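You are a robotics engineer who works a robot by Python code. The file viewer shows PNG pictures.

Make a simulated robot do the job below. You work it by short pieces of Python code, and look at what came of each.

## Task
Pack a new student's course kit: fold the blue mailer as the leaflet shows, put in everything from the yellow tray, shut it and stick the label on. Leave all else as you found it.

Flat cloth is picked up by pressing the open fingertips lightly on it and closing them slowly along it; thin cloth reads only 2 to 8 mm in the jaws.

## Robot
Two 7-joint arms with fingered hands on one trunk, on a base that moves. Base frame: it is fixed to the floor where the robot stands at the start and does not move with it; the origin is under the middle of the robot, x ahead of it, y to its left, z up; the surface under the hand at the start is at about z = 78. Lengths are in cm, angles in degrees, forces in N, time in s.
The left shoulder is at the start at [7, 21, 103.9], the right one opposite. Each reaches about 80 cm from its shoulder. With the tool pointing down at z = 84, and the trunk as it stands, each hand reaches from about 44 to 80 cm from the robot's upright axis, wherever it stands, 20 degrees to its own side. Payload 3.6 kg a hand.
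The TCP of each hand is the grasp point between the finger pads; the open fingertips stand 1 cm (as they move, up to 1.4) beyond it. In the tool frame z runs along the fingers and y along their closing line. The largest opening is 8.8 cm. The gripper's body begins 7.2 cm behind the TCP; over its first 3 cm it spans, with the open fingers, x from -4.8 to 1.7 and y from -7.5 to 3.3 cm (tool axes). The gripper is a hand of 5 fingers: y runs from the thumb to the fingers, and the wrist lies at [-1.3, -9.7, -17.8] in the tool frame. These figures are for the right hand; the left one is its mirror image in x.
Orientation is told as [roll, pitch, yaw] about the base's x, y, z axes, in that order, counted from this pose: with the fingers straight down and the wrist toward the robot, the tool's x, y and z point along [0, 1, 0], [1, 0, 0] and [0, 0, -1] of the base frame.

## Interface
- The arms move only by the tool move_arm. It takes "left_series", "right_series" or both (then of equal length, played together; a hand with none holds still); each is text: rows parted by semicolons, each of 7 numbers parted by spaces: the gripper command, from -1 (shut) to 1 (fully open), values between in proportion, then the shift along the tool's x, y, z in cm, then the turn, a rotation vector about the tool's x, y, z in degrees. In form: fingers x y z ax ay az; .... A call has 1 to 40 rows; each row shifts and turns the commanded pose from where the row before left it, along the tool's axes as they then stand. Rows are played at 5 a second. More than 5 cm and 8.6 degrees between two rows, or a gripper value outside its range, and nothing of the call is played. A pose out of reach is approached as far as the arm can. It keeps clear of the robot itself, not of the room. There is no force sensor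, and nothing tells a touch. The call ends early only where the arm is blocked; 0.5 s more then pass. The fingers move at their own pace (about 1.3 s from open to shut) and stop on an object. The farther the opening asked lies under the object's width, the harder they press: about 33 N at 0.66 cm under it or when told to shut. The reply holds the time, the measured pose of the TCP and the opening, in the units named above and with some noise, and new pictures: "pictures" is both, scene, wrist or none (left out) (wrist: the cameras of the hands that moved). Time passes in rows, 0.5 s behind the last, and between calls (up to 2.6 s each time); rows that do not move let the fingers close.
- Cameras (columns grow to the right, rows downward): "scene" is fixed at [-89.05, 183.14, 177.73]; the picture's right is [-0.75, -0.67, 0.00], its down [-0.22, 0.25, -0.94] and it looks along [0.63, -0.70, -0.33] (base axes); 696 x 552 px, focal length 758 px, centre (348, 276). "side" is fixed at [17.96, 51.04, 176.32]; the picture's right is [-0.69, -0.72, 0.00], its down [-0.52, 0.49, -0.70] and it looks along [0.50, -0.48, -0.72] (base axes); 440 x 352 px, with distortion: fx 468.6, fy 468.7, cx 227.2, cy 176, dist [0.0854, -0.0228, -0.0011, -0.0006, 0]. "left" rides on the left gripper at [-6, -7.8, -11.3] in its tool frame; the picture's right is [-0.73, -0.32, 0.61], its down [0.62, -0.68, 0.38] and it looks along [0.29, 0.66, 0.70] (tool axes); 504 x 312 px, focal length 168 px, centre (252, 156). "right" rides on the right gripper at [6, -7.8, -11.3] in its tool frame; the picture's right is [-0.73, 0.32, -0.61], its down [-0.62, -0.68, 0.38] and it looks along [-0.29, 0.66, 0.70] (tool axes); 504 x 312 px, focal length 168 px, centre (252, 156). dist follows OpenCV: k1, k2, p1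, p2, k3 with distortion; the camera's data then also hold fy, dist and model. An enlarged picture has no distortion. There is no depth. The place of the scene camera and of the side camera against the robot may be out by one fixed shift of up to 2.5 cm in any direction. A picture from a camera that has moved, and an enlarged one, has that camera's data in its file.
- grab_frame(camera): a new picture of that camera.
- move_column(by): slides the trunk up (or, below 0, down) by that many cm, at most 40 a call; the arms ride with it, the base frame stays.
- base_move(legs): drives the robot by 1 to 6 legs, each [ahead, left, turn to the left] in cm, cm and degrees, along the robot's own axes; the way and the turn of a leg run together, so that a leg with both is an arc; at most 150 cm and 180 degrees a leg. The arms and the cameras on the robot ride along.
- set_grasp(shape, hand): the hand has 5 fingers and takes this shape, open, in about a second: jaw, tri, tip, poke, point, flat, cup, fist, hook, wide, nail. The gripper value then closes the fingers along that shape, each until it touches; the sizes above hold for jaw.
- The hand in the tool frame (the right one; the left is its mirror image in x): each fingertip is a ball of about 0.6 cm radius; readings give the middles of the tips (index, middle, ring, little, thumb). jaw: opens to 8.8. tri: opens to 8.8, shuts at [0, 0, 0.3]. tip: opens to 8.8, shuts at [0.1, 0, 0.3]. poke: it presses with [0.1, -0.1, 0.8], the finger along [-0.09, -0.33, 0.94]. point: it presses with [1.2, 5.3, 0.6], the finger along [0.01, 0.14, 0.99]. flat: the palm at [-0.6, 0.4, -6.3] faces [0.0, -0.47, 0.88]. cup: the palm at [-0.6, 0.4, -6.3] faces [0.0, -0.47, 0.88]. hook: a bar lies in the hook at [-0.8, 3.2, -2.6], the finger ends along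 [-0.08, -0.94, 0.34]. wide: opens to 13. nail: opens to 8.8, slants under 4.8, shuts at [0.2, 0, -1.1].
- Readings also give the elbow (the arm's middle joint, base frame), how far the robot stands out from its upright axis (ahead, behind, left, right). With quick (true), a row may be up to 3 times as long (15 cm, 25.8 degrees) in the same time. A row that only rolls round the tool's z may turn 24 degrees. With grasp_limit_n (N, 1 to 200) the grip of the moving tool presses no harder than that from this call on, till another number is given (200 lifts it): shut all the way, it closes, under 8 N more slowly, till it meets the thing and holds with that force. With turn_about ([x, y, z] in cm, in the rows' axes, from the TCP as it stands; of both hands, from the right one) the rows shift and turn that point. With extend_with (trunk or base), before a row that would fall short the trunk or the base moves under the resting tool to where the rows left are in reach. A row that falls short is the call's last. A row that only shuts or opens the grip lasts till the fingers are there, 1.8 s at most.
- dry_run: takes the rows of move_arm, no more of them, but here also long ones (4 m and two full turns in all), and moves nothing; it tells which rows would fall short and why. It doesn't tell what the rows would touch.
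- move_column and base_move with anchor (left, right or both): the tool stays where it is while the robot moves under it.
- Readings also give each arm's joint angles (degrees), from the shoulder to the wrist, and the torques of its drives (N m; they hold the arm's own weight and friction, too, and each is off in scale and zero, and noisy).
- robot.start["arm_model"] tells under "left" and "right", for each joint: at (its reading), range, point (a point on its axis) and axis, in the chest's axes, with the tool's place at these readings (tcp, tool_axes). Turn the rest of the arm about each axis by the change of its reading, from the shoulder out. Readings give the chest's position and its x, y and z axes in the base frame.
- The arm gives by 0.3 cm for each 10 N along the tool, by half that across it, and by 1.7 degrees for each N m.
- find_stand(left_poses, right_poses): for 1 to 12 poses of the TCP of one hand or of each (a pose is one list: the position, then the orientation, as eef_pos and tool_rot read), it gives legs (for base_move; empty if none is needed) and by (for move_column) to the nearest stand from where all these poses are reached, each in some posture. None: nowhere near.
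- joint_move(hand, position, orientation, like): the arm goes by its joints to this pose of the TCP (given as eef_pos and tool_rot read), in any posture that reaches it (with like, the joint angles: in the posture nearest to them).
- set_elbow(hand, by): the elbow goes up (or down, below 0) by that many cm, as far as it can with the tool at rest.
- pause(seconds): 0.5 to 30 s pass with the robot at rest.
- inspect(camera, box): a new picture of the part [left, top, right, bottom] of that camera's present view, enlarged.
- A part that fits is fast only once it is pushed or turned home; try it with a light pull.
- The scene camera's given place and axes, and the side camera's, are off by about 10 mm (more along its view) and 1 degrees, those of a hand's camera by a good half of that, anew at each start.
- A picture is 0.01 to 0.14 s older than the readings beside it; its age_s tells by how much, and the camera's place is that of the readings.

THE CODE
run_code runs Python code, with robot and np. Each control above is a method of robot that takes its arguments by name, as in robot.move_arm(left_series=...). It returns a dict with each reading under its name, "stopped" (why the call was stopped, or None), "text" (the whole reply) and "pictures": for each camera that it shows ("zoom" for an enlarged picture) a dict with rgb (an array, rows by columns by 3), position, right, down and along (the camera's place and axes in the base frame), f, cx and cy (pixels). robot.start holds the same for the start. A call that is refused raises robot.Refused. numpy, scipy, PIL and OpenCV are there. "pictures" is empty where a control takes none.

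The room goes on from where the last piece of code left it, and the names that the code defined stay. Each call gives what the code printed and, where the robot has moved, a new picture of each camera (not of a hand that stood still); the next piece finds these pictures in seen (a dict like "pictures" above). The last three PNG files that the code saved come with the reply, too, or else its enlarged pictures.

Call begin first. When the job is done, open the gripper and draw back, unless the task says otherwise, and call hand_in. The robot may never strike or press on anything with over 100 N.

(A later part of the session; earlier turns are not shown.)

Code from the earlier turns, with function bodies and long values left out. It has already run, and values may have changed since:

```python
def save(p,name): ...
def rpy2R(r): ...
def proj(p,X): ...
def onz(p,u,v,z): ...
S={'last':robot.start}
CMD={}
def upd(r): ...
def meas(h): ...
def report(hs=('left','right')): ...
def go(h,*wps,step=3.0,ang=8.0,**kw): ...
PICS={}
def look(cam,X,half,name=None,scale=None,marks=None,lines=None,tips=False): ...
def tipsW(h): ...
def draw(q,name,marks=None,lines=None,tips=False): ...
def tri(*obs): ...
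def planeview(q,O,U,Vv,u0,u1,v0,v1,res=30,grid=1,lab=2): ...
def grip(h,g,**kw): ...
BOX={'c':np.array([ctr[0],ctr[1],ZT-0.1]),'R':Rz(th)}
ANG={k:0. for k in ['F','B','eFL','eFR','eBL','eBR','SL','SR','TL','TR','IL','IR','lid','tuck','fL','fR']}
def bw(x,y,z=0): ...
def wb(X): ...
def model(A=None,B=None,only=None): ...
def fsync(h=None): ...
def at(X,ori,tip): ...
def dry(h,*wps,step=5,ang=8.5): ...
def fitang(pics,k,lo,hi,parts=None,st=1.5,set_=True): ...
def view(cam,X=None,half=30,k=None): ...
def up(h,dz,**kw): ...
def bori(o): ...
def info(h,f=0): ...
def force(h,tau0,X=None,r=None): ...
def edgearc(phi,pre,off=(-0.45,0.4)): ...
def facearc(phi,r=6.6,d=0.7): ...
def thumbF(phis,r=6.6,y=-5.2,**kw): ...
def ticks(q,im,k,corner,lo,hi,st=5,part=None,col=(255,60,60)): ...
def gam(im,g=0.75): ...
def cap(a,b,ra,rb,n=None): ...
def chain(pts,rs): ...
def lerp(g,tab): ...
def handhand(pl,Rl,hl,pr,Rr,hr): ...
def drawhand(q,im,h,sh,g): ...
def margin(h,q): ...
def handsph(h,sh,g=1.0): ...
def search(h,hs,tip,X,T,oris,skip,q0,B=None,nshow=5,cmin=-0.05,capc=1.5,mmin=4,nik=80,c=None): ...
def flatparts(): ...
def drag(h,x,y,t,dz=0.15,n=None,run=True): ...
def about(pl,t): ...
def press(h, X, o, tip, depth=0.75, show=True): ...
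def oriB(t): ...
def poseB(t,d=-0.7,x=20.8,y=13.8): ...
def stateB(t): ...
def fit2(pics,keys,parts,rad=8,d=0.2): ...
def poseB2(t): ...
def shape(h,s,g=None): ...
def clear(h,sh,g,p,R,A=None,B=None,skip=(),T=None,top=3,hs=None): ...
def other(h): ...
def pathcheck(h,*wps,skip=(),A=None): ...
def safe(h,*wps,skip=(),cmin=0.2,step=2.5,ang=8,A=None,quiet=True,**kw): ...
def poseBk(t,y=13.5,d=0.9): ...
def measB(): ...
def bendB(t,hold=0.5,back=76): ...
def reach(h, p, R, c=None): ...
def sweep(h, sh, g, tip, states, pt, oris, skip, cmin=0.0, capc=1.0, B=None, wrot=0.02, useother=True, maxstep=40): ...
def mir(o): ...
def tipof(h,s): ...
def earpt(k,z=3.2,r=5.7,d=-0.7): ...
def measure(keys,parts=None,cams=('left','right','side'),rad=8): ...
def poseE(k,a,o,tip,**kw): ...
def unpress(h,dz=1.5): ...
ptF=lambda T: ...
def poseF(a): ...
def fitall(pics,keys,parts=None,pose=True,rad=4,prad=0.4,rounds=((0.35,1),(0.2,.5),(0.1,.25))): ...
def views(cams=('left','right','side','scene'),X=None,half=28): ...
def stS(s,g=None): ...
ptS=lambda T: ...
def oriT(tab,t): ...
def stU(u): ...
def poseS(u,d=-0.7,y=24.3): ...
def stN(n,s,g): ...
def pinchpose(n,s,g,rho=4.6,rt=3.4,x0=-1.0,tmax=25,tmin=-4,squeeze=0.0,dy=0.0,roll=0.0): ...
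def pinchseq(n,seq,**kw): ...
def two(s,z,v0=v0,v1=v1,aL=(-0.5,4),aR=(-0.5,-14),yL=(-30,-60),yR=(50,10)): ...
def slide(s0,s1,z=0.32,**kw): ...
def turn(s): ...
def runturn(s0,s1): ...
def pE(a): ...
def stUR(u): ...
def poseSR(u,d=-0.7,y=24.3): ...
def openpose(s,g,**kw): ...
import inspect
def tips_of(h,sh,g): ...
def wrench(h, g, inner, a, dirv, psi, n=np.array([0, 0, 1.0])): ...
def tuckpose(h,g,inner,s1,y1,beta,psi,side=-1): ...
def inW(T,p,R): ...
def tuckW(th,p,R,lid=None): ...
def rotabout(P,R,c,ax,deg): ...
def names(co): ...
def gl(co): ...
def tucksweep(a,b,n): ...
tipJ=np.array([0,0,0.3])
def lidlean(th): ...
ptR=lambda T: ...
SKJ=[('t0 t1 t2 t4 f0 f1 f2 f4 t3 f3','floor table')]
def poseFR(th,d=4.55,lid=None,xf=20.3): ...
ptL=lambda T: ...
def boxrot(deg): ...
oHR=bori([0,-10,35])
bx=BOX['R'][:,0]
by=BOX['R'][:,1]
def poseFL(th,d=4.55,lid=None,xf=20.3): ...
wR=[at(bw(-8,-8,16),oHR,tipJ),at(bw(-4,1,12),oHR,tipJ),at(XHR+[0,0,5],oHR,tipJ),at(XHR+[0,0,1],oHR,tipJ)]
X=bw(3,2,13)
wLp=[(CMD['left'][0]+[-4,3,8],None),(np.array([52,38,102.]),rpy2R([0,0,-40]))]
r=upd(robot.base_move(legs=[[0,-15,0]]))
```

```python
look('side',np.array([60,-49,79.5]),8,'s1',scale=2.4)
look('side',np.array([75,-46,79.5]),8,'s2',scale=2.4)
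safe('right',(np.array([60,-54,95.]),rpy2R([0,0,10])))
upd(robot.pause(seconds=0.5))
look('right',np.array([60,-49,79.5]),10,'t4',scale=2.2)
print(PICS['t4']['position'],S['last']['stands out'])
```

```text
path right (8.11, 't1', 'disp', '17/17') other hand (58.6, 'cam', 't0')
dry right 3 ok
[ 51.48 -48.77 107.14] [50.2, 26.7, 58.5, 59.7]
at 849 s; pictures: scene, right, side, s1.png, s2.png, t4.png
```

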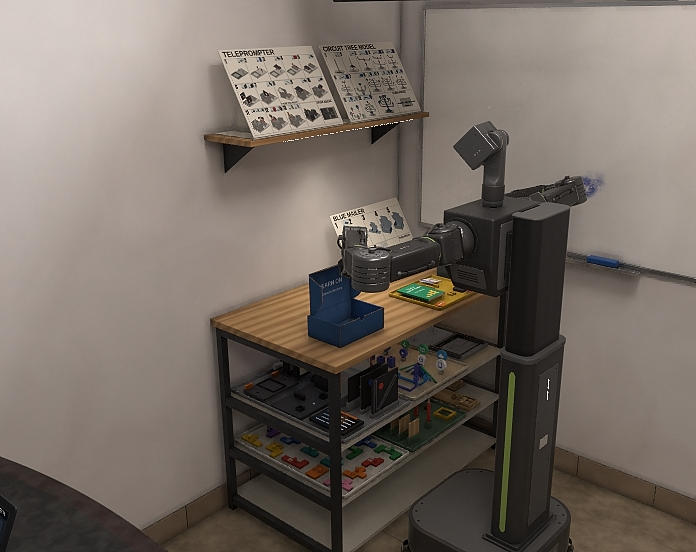

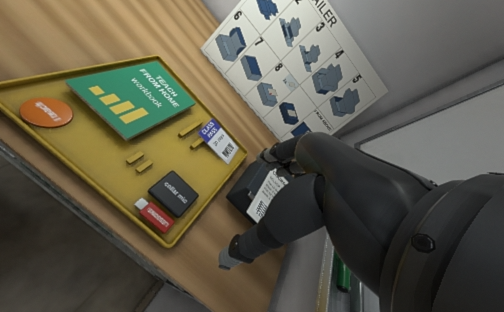

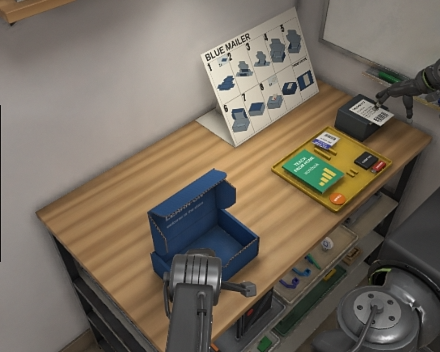

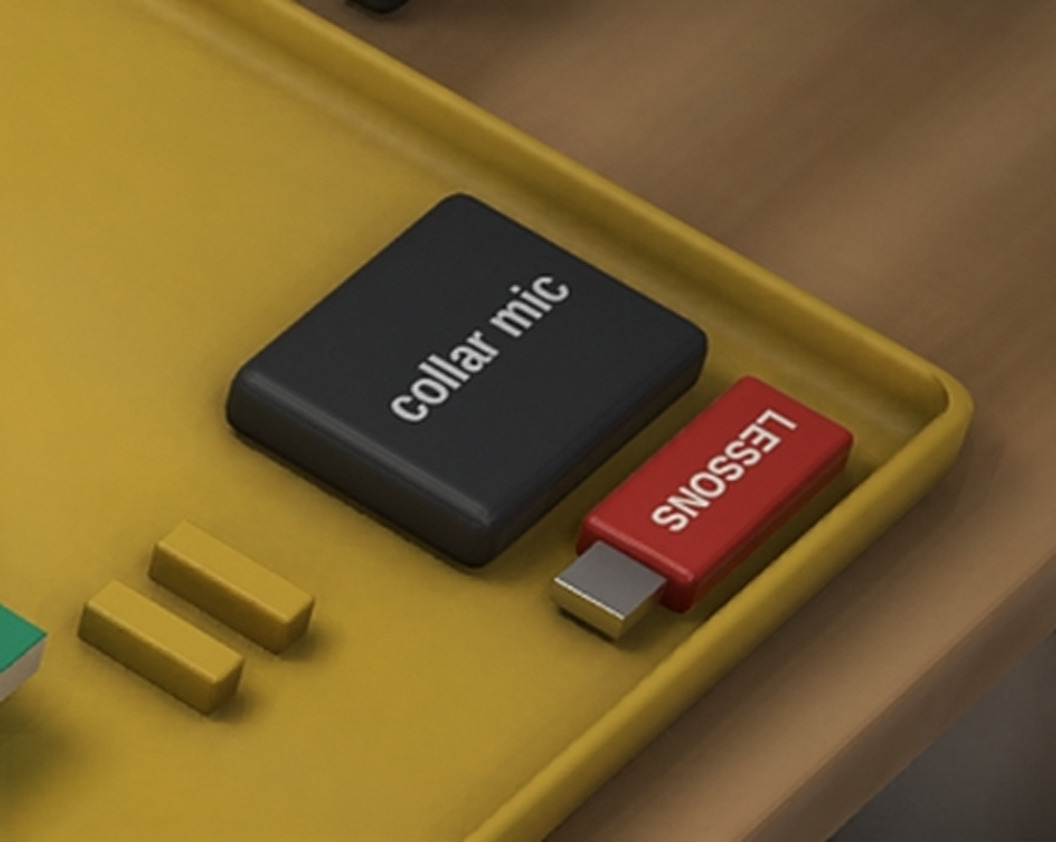

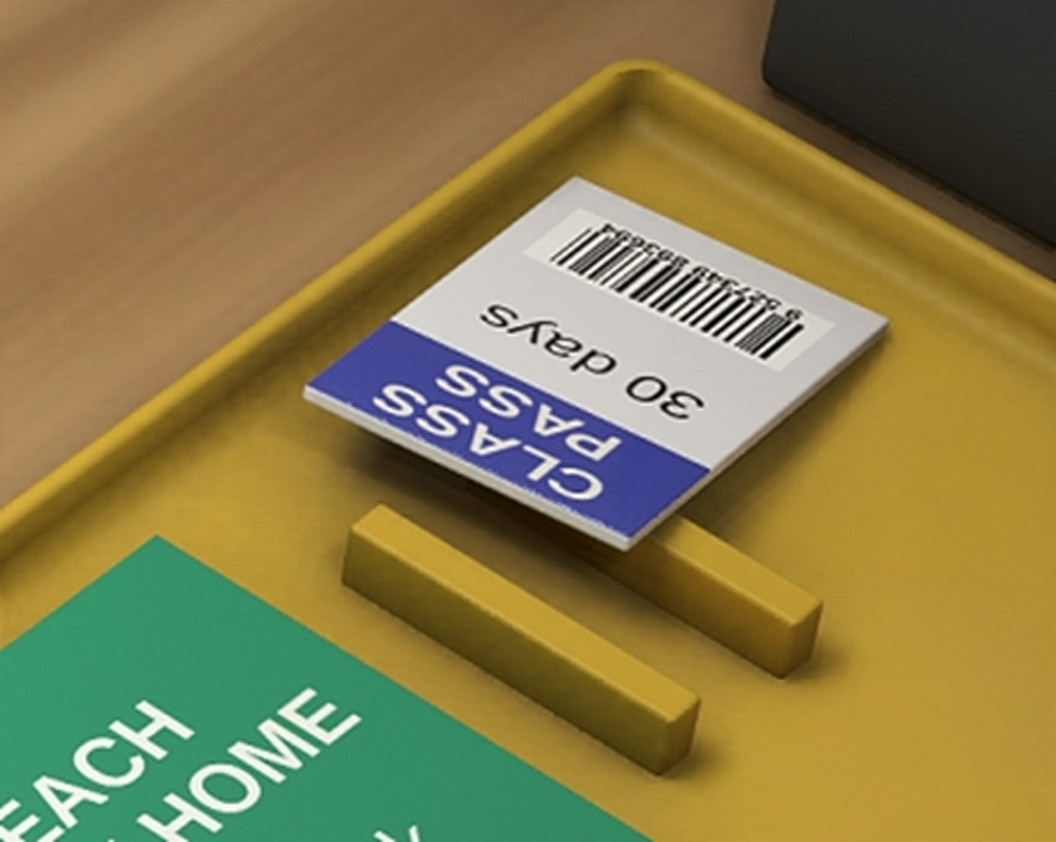

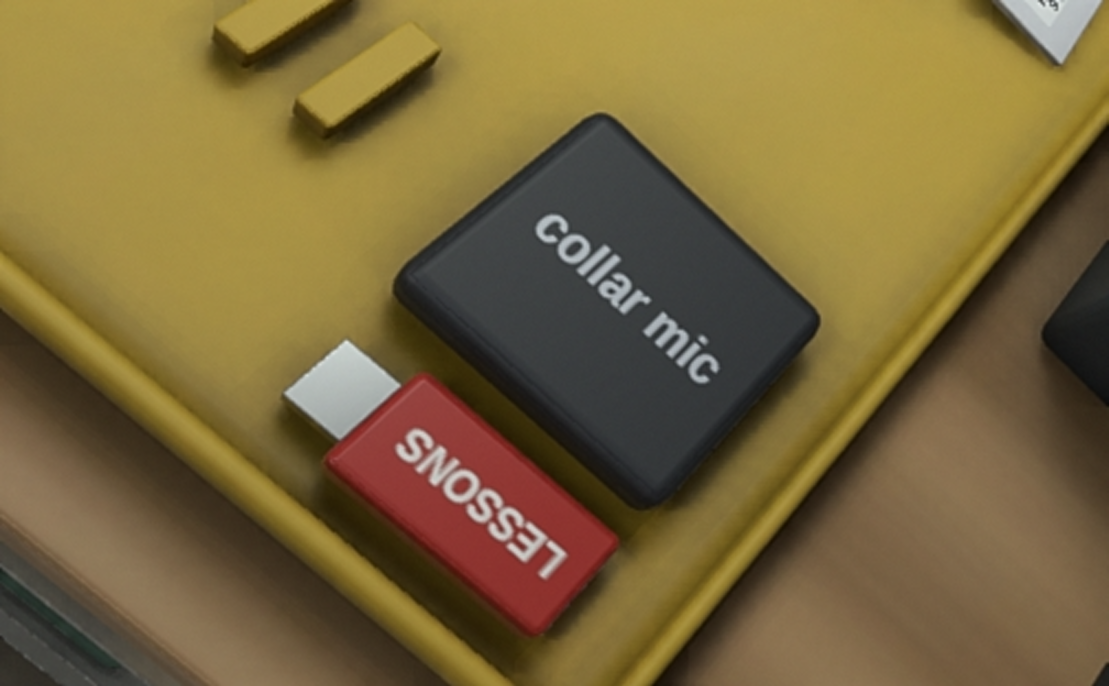

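```python
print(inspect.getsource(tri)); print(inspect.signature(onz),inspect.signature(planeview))
def T_(n,*o):
    x=tri(*o); print(n,x); return x
T_('book FL',('tray0',475,668),('t1',349,269),('t2',23,136))
T_('book FR',('tray0',656,515),('t2',325,381))
T_('book BR',('tray0',335,319),('t2',649,108))
T_('book BL',('tray0',156,457),('t1',757,44))
T_('pass a',('s2',305,388),('t2',722,167),('t1',973,447))
T_('pass b',('s2',626,541),('t2',660,257),('t1',888,597))
T_('pass c',('s2',888,318),('t2',791,367),('t4',1059,62))
T_('pass d',('s2',576,177),('t2',831,275))
T_('usb m1',('s1',555,579),('t4',346,340))
T_('usb m2',('s1',621,620),('t4',284,393))
T_('usb r1',('s1',748,377),('t4',617,543))
T_('usb r2',('s1',852,432),('t4',535,630))
T_('mic txt c',('s1',403,410),('t4',547,226),('t3',579,470))
T_('mic txt end',('s1',556,288),('t4',706,370),('t3',752,610))
T_('rib1 front',('s2',680,716),('t2',583,283))
T_('rib small',('s1',232,668),('t3',228,318),('t4',235,50))
T_('badge I',('tray0',624,694),('t1',229,545))
```

```text
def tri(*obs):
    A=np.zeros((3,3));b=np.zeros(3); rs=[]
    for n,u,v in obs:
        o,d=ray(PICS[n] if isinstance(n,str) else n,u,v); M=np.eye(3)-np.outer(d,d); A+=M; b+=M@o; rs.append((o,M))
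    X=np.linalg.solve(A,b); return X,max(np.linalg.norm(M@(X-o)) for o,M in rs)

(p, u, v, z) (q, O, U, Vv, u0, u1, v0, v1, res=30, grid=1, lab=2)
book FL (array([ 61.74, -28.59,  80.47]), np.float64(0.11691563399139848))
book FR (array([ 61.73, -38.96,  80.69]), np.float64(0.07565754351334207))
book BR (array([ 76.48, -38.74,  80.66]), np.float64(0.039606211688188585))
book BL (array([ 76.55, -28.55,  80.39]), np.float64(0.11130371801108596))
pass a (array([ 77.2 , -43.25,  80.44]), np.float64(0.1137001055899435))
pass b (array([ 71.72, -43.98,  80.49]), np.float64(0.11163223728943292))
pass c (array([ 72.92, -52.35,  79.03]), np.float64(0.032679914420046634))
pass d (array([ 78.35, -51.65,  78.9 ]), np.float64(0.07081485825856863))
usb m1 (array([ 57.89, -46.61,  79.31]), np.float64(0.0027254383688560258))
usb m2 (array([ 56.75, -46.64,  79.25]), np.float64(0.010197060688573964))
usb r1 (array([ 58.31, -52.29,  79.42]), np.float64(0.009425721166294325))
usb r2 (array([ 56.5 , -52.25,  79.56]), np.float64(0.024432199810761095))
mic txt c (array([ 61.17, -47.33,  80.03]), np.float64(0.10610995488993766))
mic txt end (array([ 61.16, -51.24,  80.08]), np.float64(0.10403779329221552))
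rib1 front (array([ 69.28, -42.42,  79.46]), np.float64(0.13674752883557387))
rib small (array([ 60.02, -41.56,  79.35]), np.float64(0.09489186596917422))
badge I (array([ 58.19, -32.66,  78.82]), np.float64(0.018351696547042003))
at 849 s; pictures: none, as the robot has not moved
```

```python
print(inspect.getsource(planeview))
look('right',np.array([64,-42,79.5]),22,'t5',scale=2.6)
T_('rim FR',('s1',957,395),('t5',)+tuple(proj(PICS['t5'],np.array([55.3,-54.2,79.8]))[0]))
a=planeview(PICS['t4'],[0,0,79.9],[0,-1,0],[1,0,0],43,56,53,67,res=60,grid=1,lab=1)
b=planeview(PICS['s1'],[0,0,79.9],[0,-1,0],[1,0,0],43,56,53,67,res=60,grid=1,lab=1)
print(type(a))
save(np.hstack([np.array(a),np.array(b)]),'a.png')
```

```text
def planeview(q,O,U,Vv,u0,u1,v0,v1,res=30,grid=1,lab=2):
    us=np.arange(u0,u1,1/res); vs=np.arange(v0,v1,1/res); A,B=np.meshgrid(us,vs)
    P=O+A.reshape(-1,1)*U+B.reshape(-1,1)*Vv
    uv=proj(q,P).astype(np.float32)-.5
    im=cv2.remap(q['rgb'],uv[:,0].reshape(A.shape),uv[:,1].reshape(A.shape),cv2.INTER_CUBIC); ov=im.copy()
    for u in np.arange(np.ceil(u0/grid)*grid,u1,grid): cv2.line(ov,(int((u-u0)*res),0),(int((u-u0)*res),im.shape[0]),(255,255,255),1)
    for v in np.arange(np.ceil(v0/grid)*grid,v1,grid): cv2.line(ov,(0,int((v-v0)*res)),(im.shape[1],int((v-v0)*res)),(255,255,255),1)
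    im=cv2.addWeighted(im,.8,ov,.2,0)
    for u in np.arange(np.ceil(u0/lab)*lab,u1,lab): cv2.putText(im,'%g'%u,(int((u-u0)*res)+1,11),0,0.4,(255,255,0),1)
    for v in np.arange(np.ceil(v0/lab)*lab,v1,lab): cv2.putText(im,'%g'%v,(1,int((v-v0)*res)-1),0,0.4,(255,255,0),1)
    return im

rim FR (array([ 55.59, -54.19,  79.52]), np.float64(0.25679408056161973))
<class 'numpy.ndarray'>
at 849 s; pictures: t5.png, a.png
```

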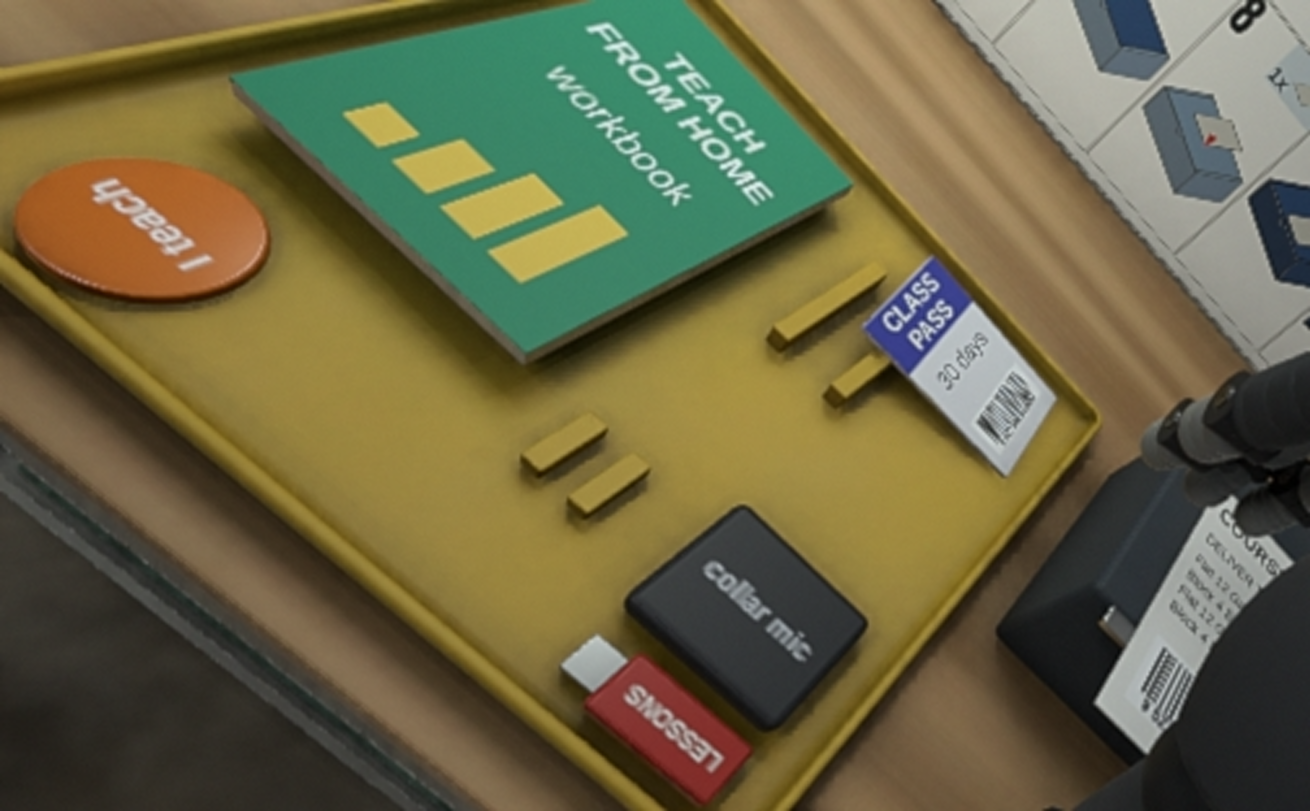

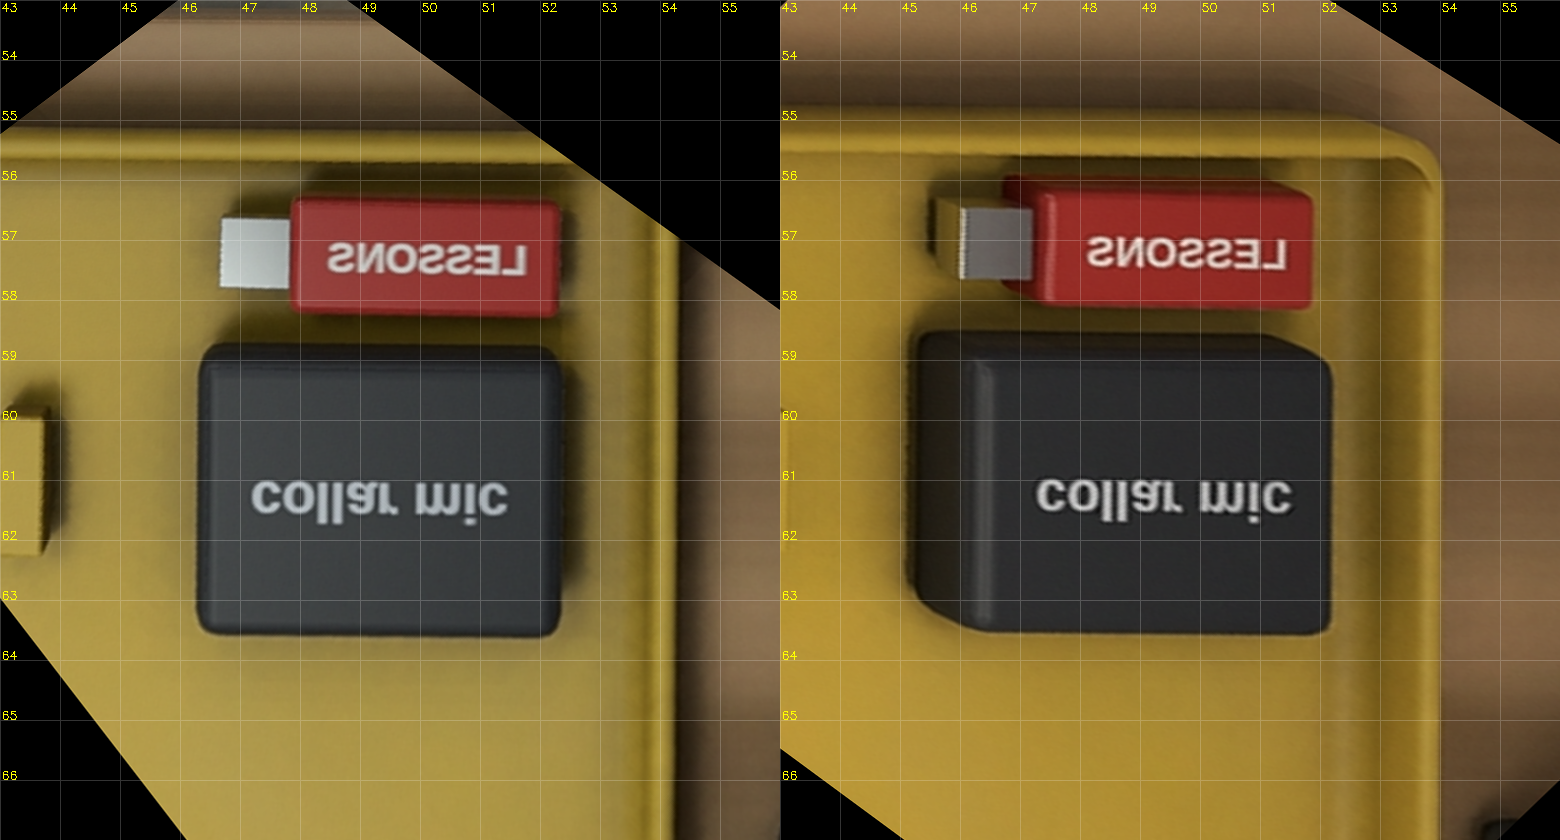

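```python
BK=np.array([69.12,-33.7,80.05]); oBK=rpy2R([0,0,90.4])
safe('right',(np.array([66,-40,96.]),rpy2R([0,0,40])),(BK+[0,0,9],oBK))
shape('right','wide',1); upd(robot.pause(seconds=0.5))
WT={1:S['last']['right_fingertips']}; print(1,S['last']['right_gripper_width'],WT[1])
for g_ in [0.8,0.6]:
    grip('right',g_); upd(robot.pause(seconds=0.6)); WT[g_]=S['last']['right_fingertips']; print(g_,S['last']['right_gripper_width'],WT[g_])
report(('right',))
look('side',meas('right')[0]+[0,0,3],13,'a',tips=True); look('left',meas('right')[0]+[0,0,3],22,'b',tips=True);look('scene',meas('right')[0]+[0,0,3],16,'c',tips=True)
```

```text
path right (6.73, 't1', 'tray', '37/37') other hand (48.5, 'f1', 't0')
dry right 10 ok
1 12.94 [[0.45, 7.0, -1.2], [-0.93, 7.08, -1.12], [-2.22, 7.13, -1.41], [-3.74, 6.5, -3.13], [-0.01, -7.07, -1.3]]
0.8 11.87 [[0.57, 6.36, -0.73], [-0.81, 6.4, -0.52], [-2.31, 6.44, -0.92], [-3.69, 5.9, -2.54], [0.02, -6.31, -0.76]]
0.6 10.19 [[0.56, 5.83, -0.24], [-0.92, 5.81, -0.07], [-2.32, 5.8, -0.36], [-3.69, 5.61, -2.23], [0.04, -5.87, -0.28]]
right pos [ 69.23 -33.78  89.06] rpy [ 0.2 -0.2 90.4] w 10.19 err [ 0.11 -0.08  0.01] aerr 0.3 q [62, 55, -67, 70, 112, -78, -84]
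at 858 s; pictures: scene, right, side, a.png, b.png, c.png
```

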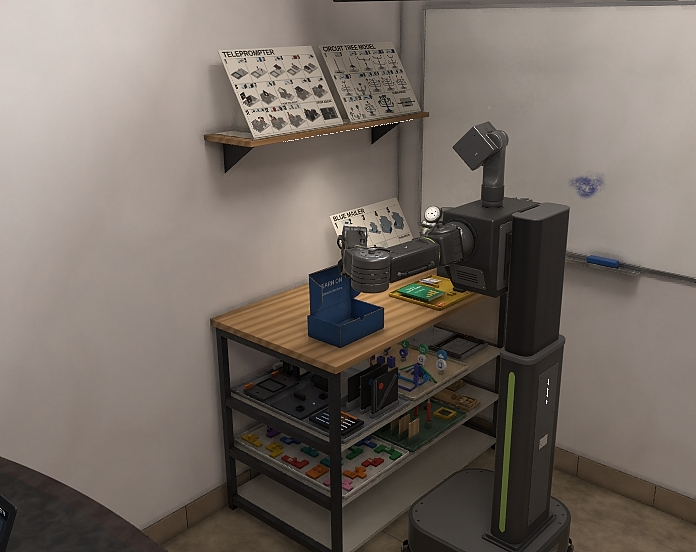

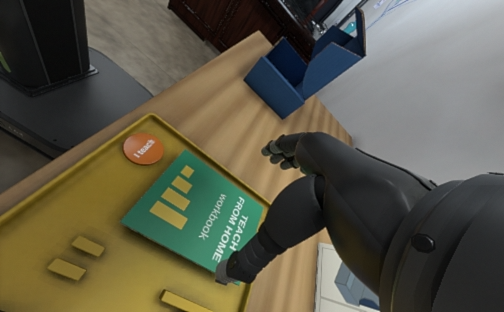

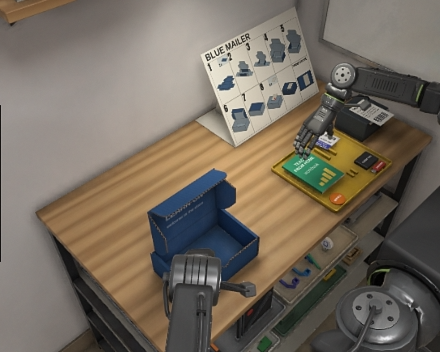

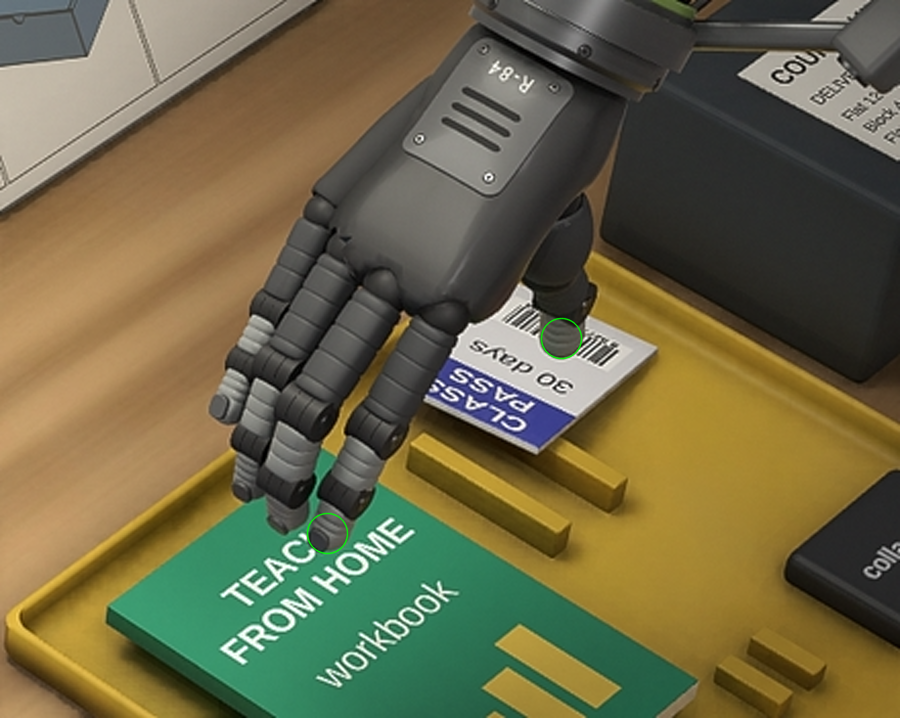

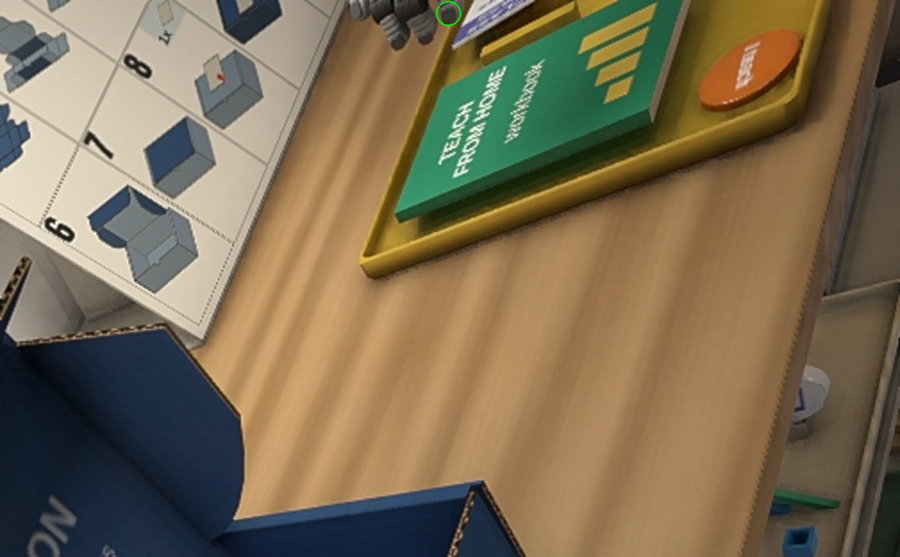

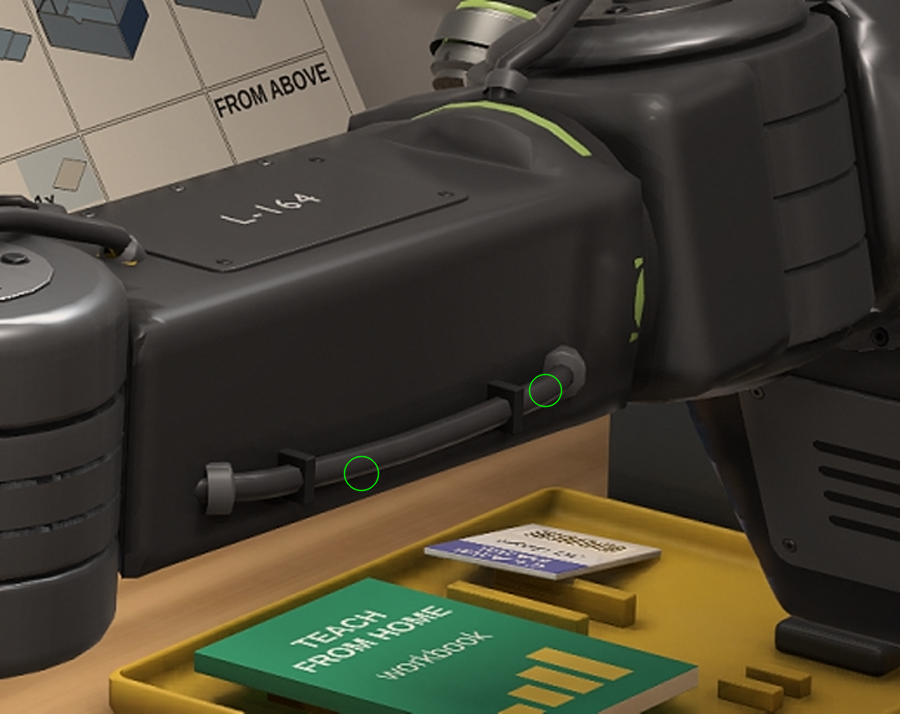

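```python
Pg=np.array([69.0,-33.7,79.8])
grip('right',0.97); dry('right',(Pg,oBK))
go('right',(Pg+[0,0,3],oBK),quiet=True); e_=meas('right')[0]-CMD['right'][0]; print(e_)
go('right',(Pg-[e_[0],e_[1],0],oBK),step=1.5,quiet=True)
go('right',(None,None,0.42,6),quiet=True,grasp_limit_n=16); upd(robot.pause(seconds=0.6)); report(('right',)); print(S['last']['right_fingertips'], tipsW('right').round(2))
look('side',BK,11,'a',tips=True); look('right',BK,11,'b',tips=True)
go('right',(CMD['right'][0]+[0,0,3],None),step=1,quiet=True); report(('right',))
look('left',BK+[0,0,3],14,'c',tips=True)
```

```text
dry right 2 ok
[ 0.24 -0.17  0.07]
right pos [ 68.86 -33.49  80.13] rpy [ 0.2  0.  90.5] w 10.27 err [0.1  0.04 0.33] aerr 0.2 q [55, 49, -70, 59, 113, -72, -94]
[[0.43, 5.7, -0.27], [-0.92, 5.68, -0.04], [-2.29, 5.69, -0.34], [-3.68, 4.97, -1.62], [0.04, -5.6, -0.26]] [[ 68.38 -27.79  80.4 ]
 [ 69.73 -27.8   80.17]
 [ 71.1  -27.78  80.46]
 [ 72.5  -28.49  81.74]
 [ 68.87 -39.09  80.39]]
right pos [ 68.75 -33.65  82.89] rpy [ 0.2  0.1 90.4] w 10.13 err [-0.01 -0.12  0.09] aerr 0.2 q [58, 52, -72, 64, 114, -72, -90]
at 866 s; pictures: scene, right, side, a.png, b.png, c.png
```

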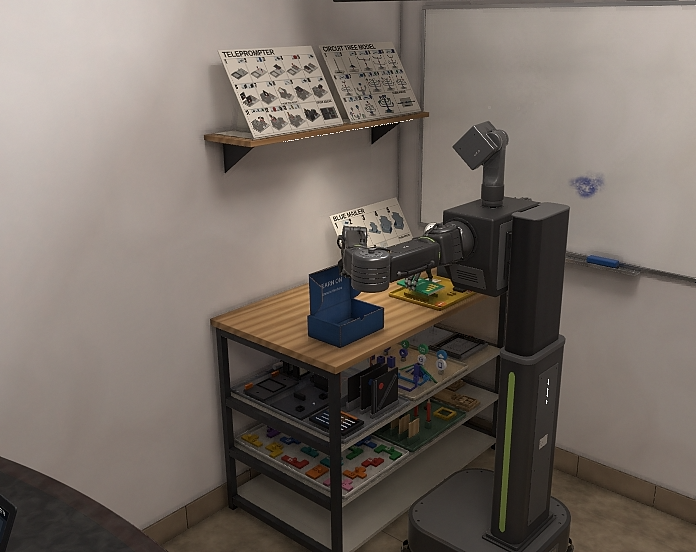

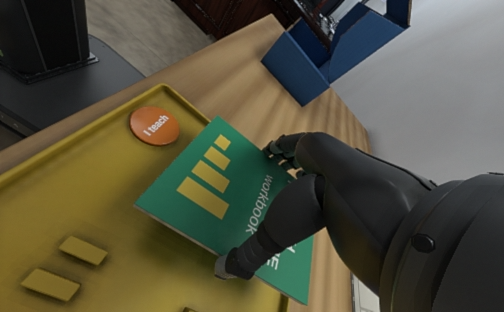

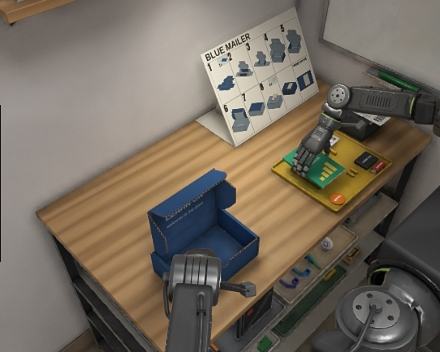

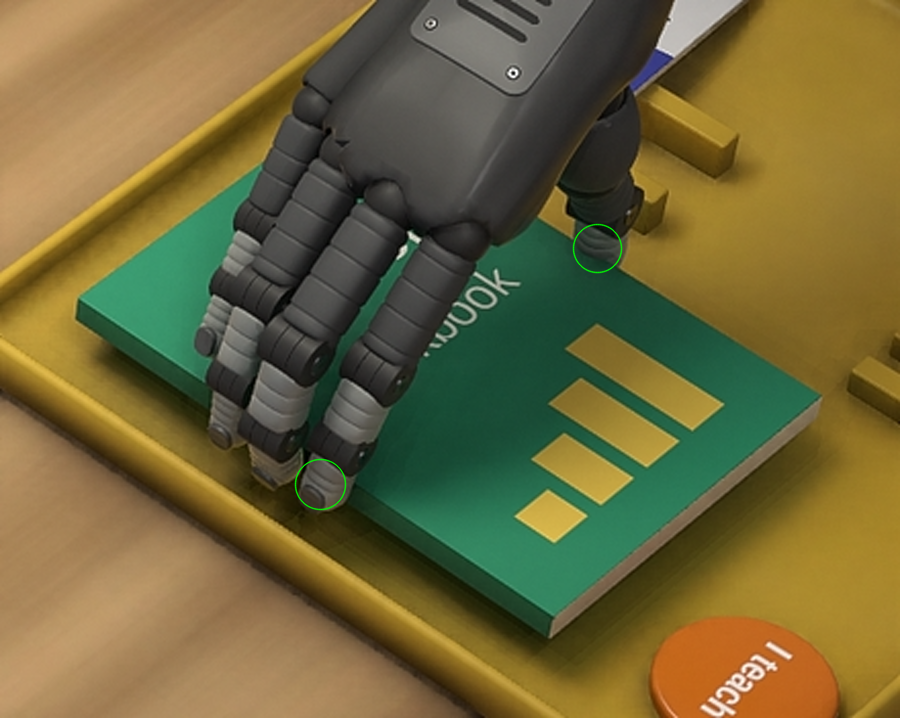

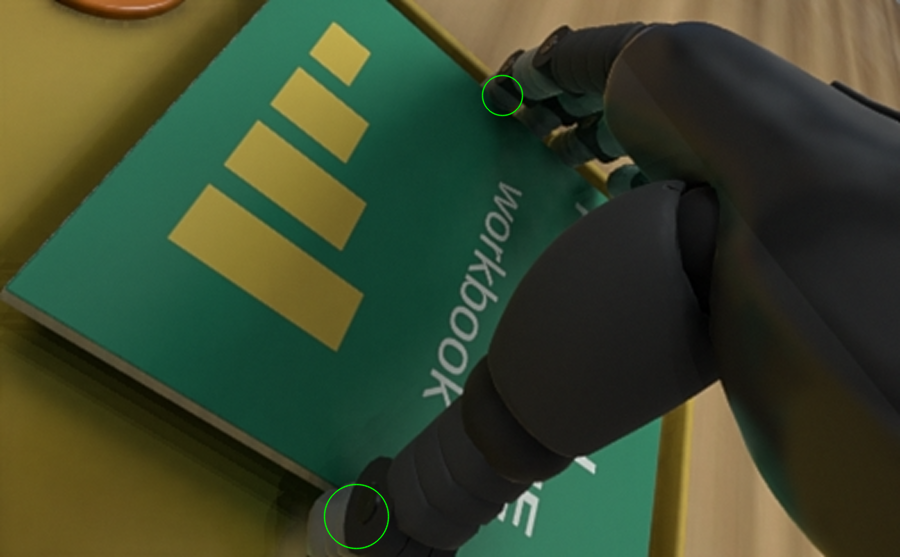

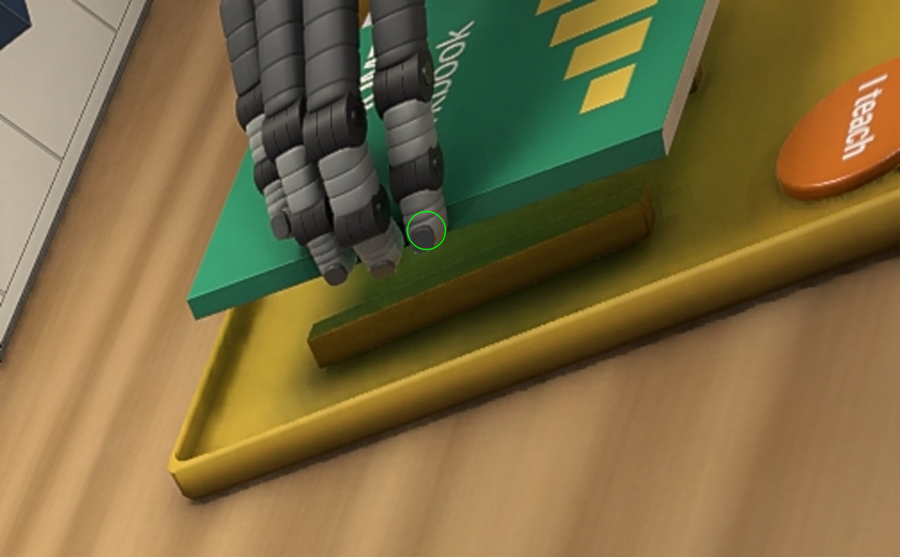

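```python
go('right',(CMD['right'][0]+[0,0,3],None),step=1,quiet=True)
safe('left',(np.array([60,33,102.]),rpy2R([0,0,-60])))
upd(robot.pause(seconds=0.5)); report(('right',)); print(S['last']['right_fingertips'])
Pm,Rm=meas('right')
def boxlines(c,R,h):
    P=np.array([[sx,sy,sz] for sx in(-1,1) for sy in(-1,1) for sz in(-1,1)])*h; W=c+P@R.T
    return [W[[i,j]] for i in range(8) for j in range(i) if np.abs(P[i]-P[j]).astype(bool).sum()==1]
bkT=np.array([-0.3,-0.1,0.0]); hb=np.array([7.4,5.2,0.48])
L=boxlines(Pm+Rm@bkT,Rm,hb)
look('side',Pm,11,'a',lines=L,tips=True); look('right',Pm,13,'b',lines=L,tips=True);look('left',Pm,14,'c',lines=L,tips=True)
oIn=bori([0,0,0]); Pin=bw(0.05,0.25,0.75)
wB=[(np.array([65,-26,89.]),rpy2R([0,0,70])),(np.array([59.5,-12,89.5]),rpy2R([0,0,10])),(np.array([60,Pin[1],89.5]),oIn),(Pin+[0,0,9.5],oIn),(Pin,oIn)]
pathcheck('right',*wB,skip=[('t0 t1 t2 t4','floor table')]); dry('right',*wB)
```

```text
path left (11.02, 't0', 'fL', '14/19') other hand (49.1, 't0', 'f1')
dry left 3 ok
right pos [ 68.94 -33.6   85.92] rpy [ 0.2  0.1 90.4] w 10.18 err [ 0.18 -0.07  0.12] aerr 0.2 q [60, 54, -70, 68, 114, -74, -87]
[[0.47, 5.68, -0.14], [-1.02, 5.71, 0.02], [-2.29, 5.69, -0.34], [-3.68, 4.97, -1.62], [0.07, -5.64, -0.14]]
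path right (0.43, 'f1', 'lid', '84/92') other hand (10.3, 'cam', 't0')
dry right 20 ok
at 871 s; pictures: scene, right, left, side, a.png, b.png, c.png
```

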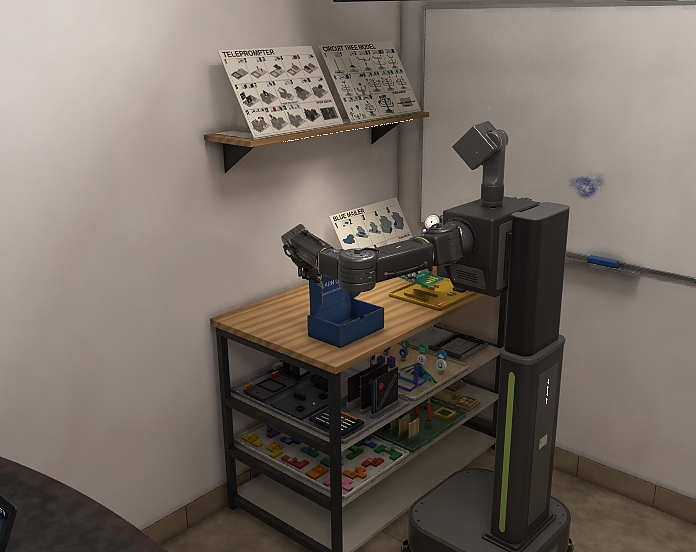

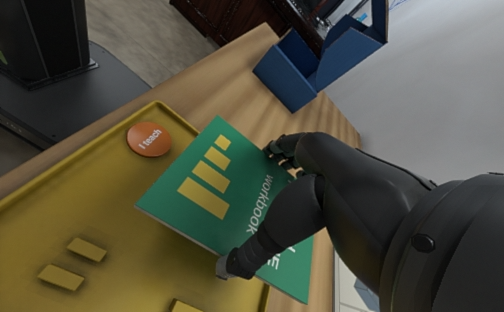

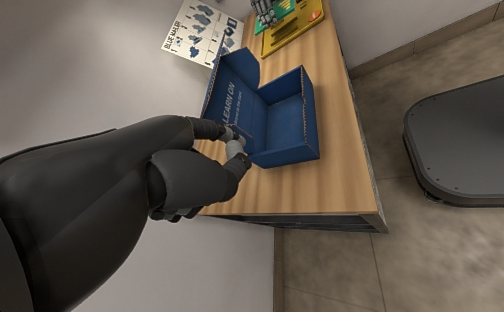

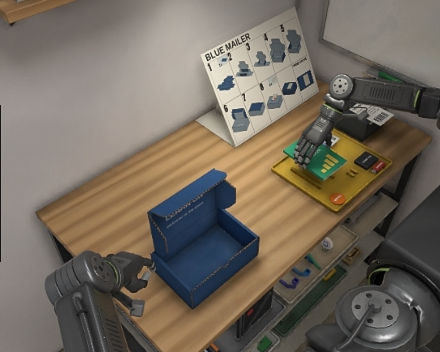

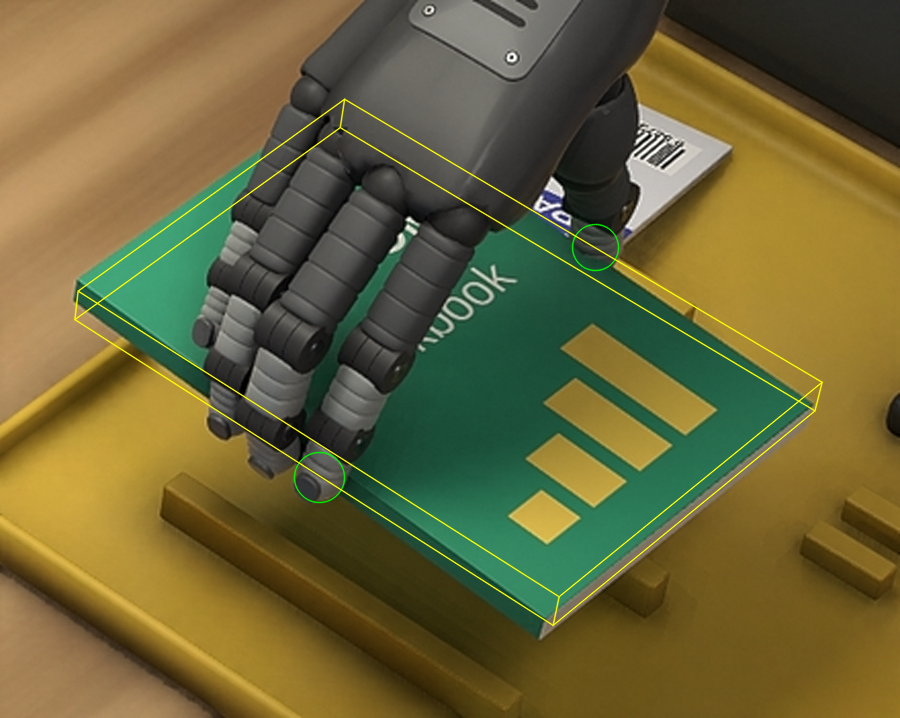

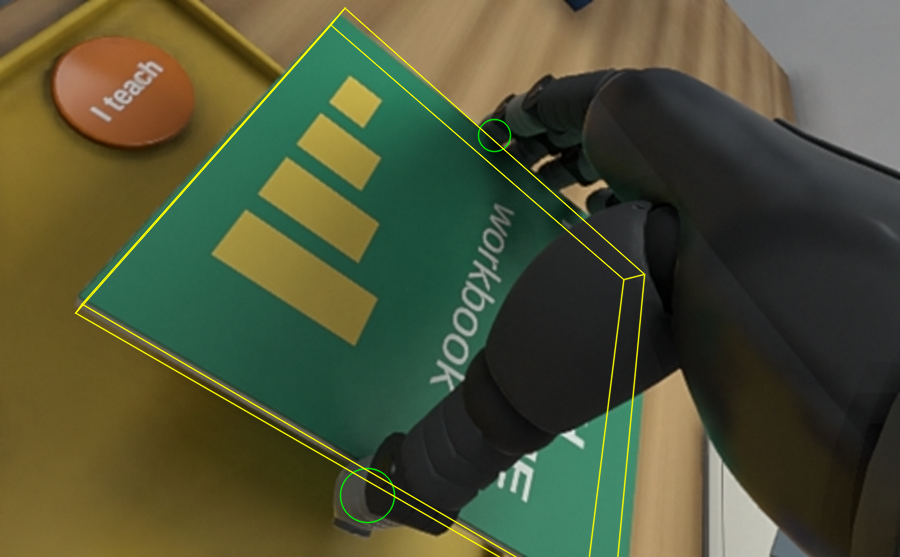

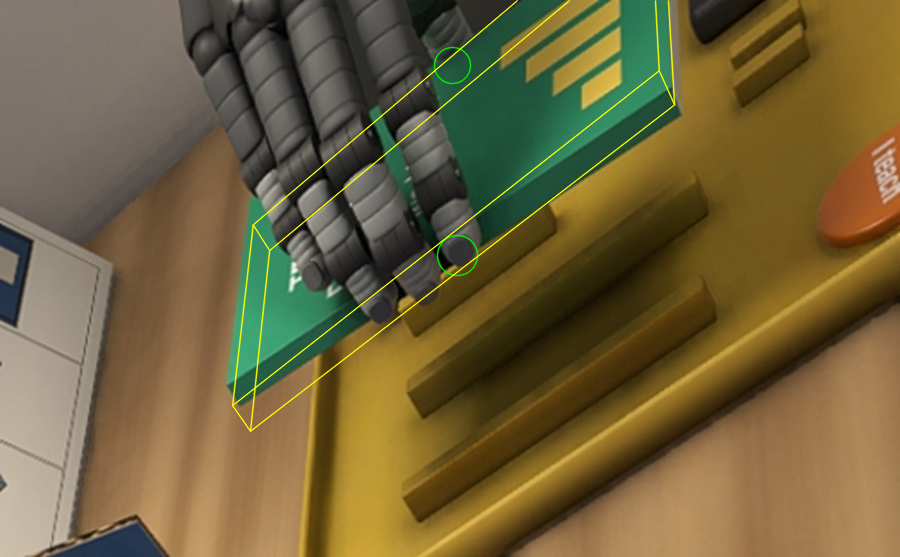

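```python
go('right',*wB[:3],(Pin+[-0.6,0,9.5],oIn),step=2,ang=6,quiet=True); upd(robot.pause(seconds=0.5)); report(('right',))
Pm,Rm=meas('right'); L=boxlines(Pm+Rm@bkT,Rm,hb)+model(only=['F','B','SL','SR','IL','IR','lid','fL','fR'])
look('side',Pm,15,'a',lines=L,tips=True); look('right',Pm,16,'b',lines=L,tips=True);look('left',Pm,14,'c',lines=L,tips=True)
print(tipsW('right').round(2)-BOX['c'])
```

```text
right pos [67.9   9.16 88.74] rpy [ 0.1 -0.3  0. ] w 10.19 err [ 0.22 -0.18  0.22] aerr 0.3 q [83, -2, -106, 85, 46, -76, 98]
[[ 5.35  0.54 10.64]
 [ 5.4  -0.84 10.58]
 [ 5.34 -2.24 10.83]
 [ 4.63 -3.61 12.11]
 [-5.89  0.19 10.68]]
at 878 s; pictures: scene, right, side, a.png, b.png, c.png
```

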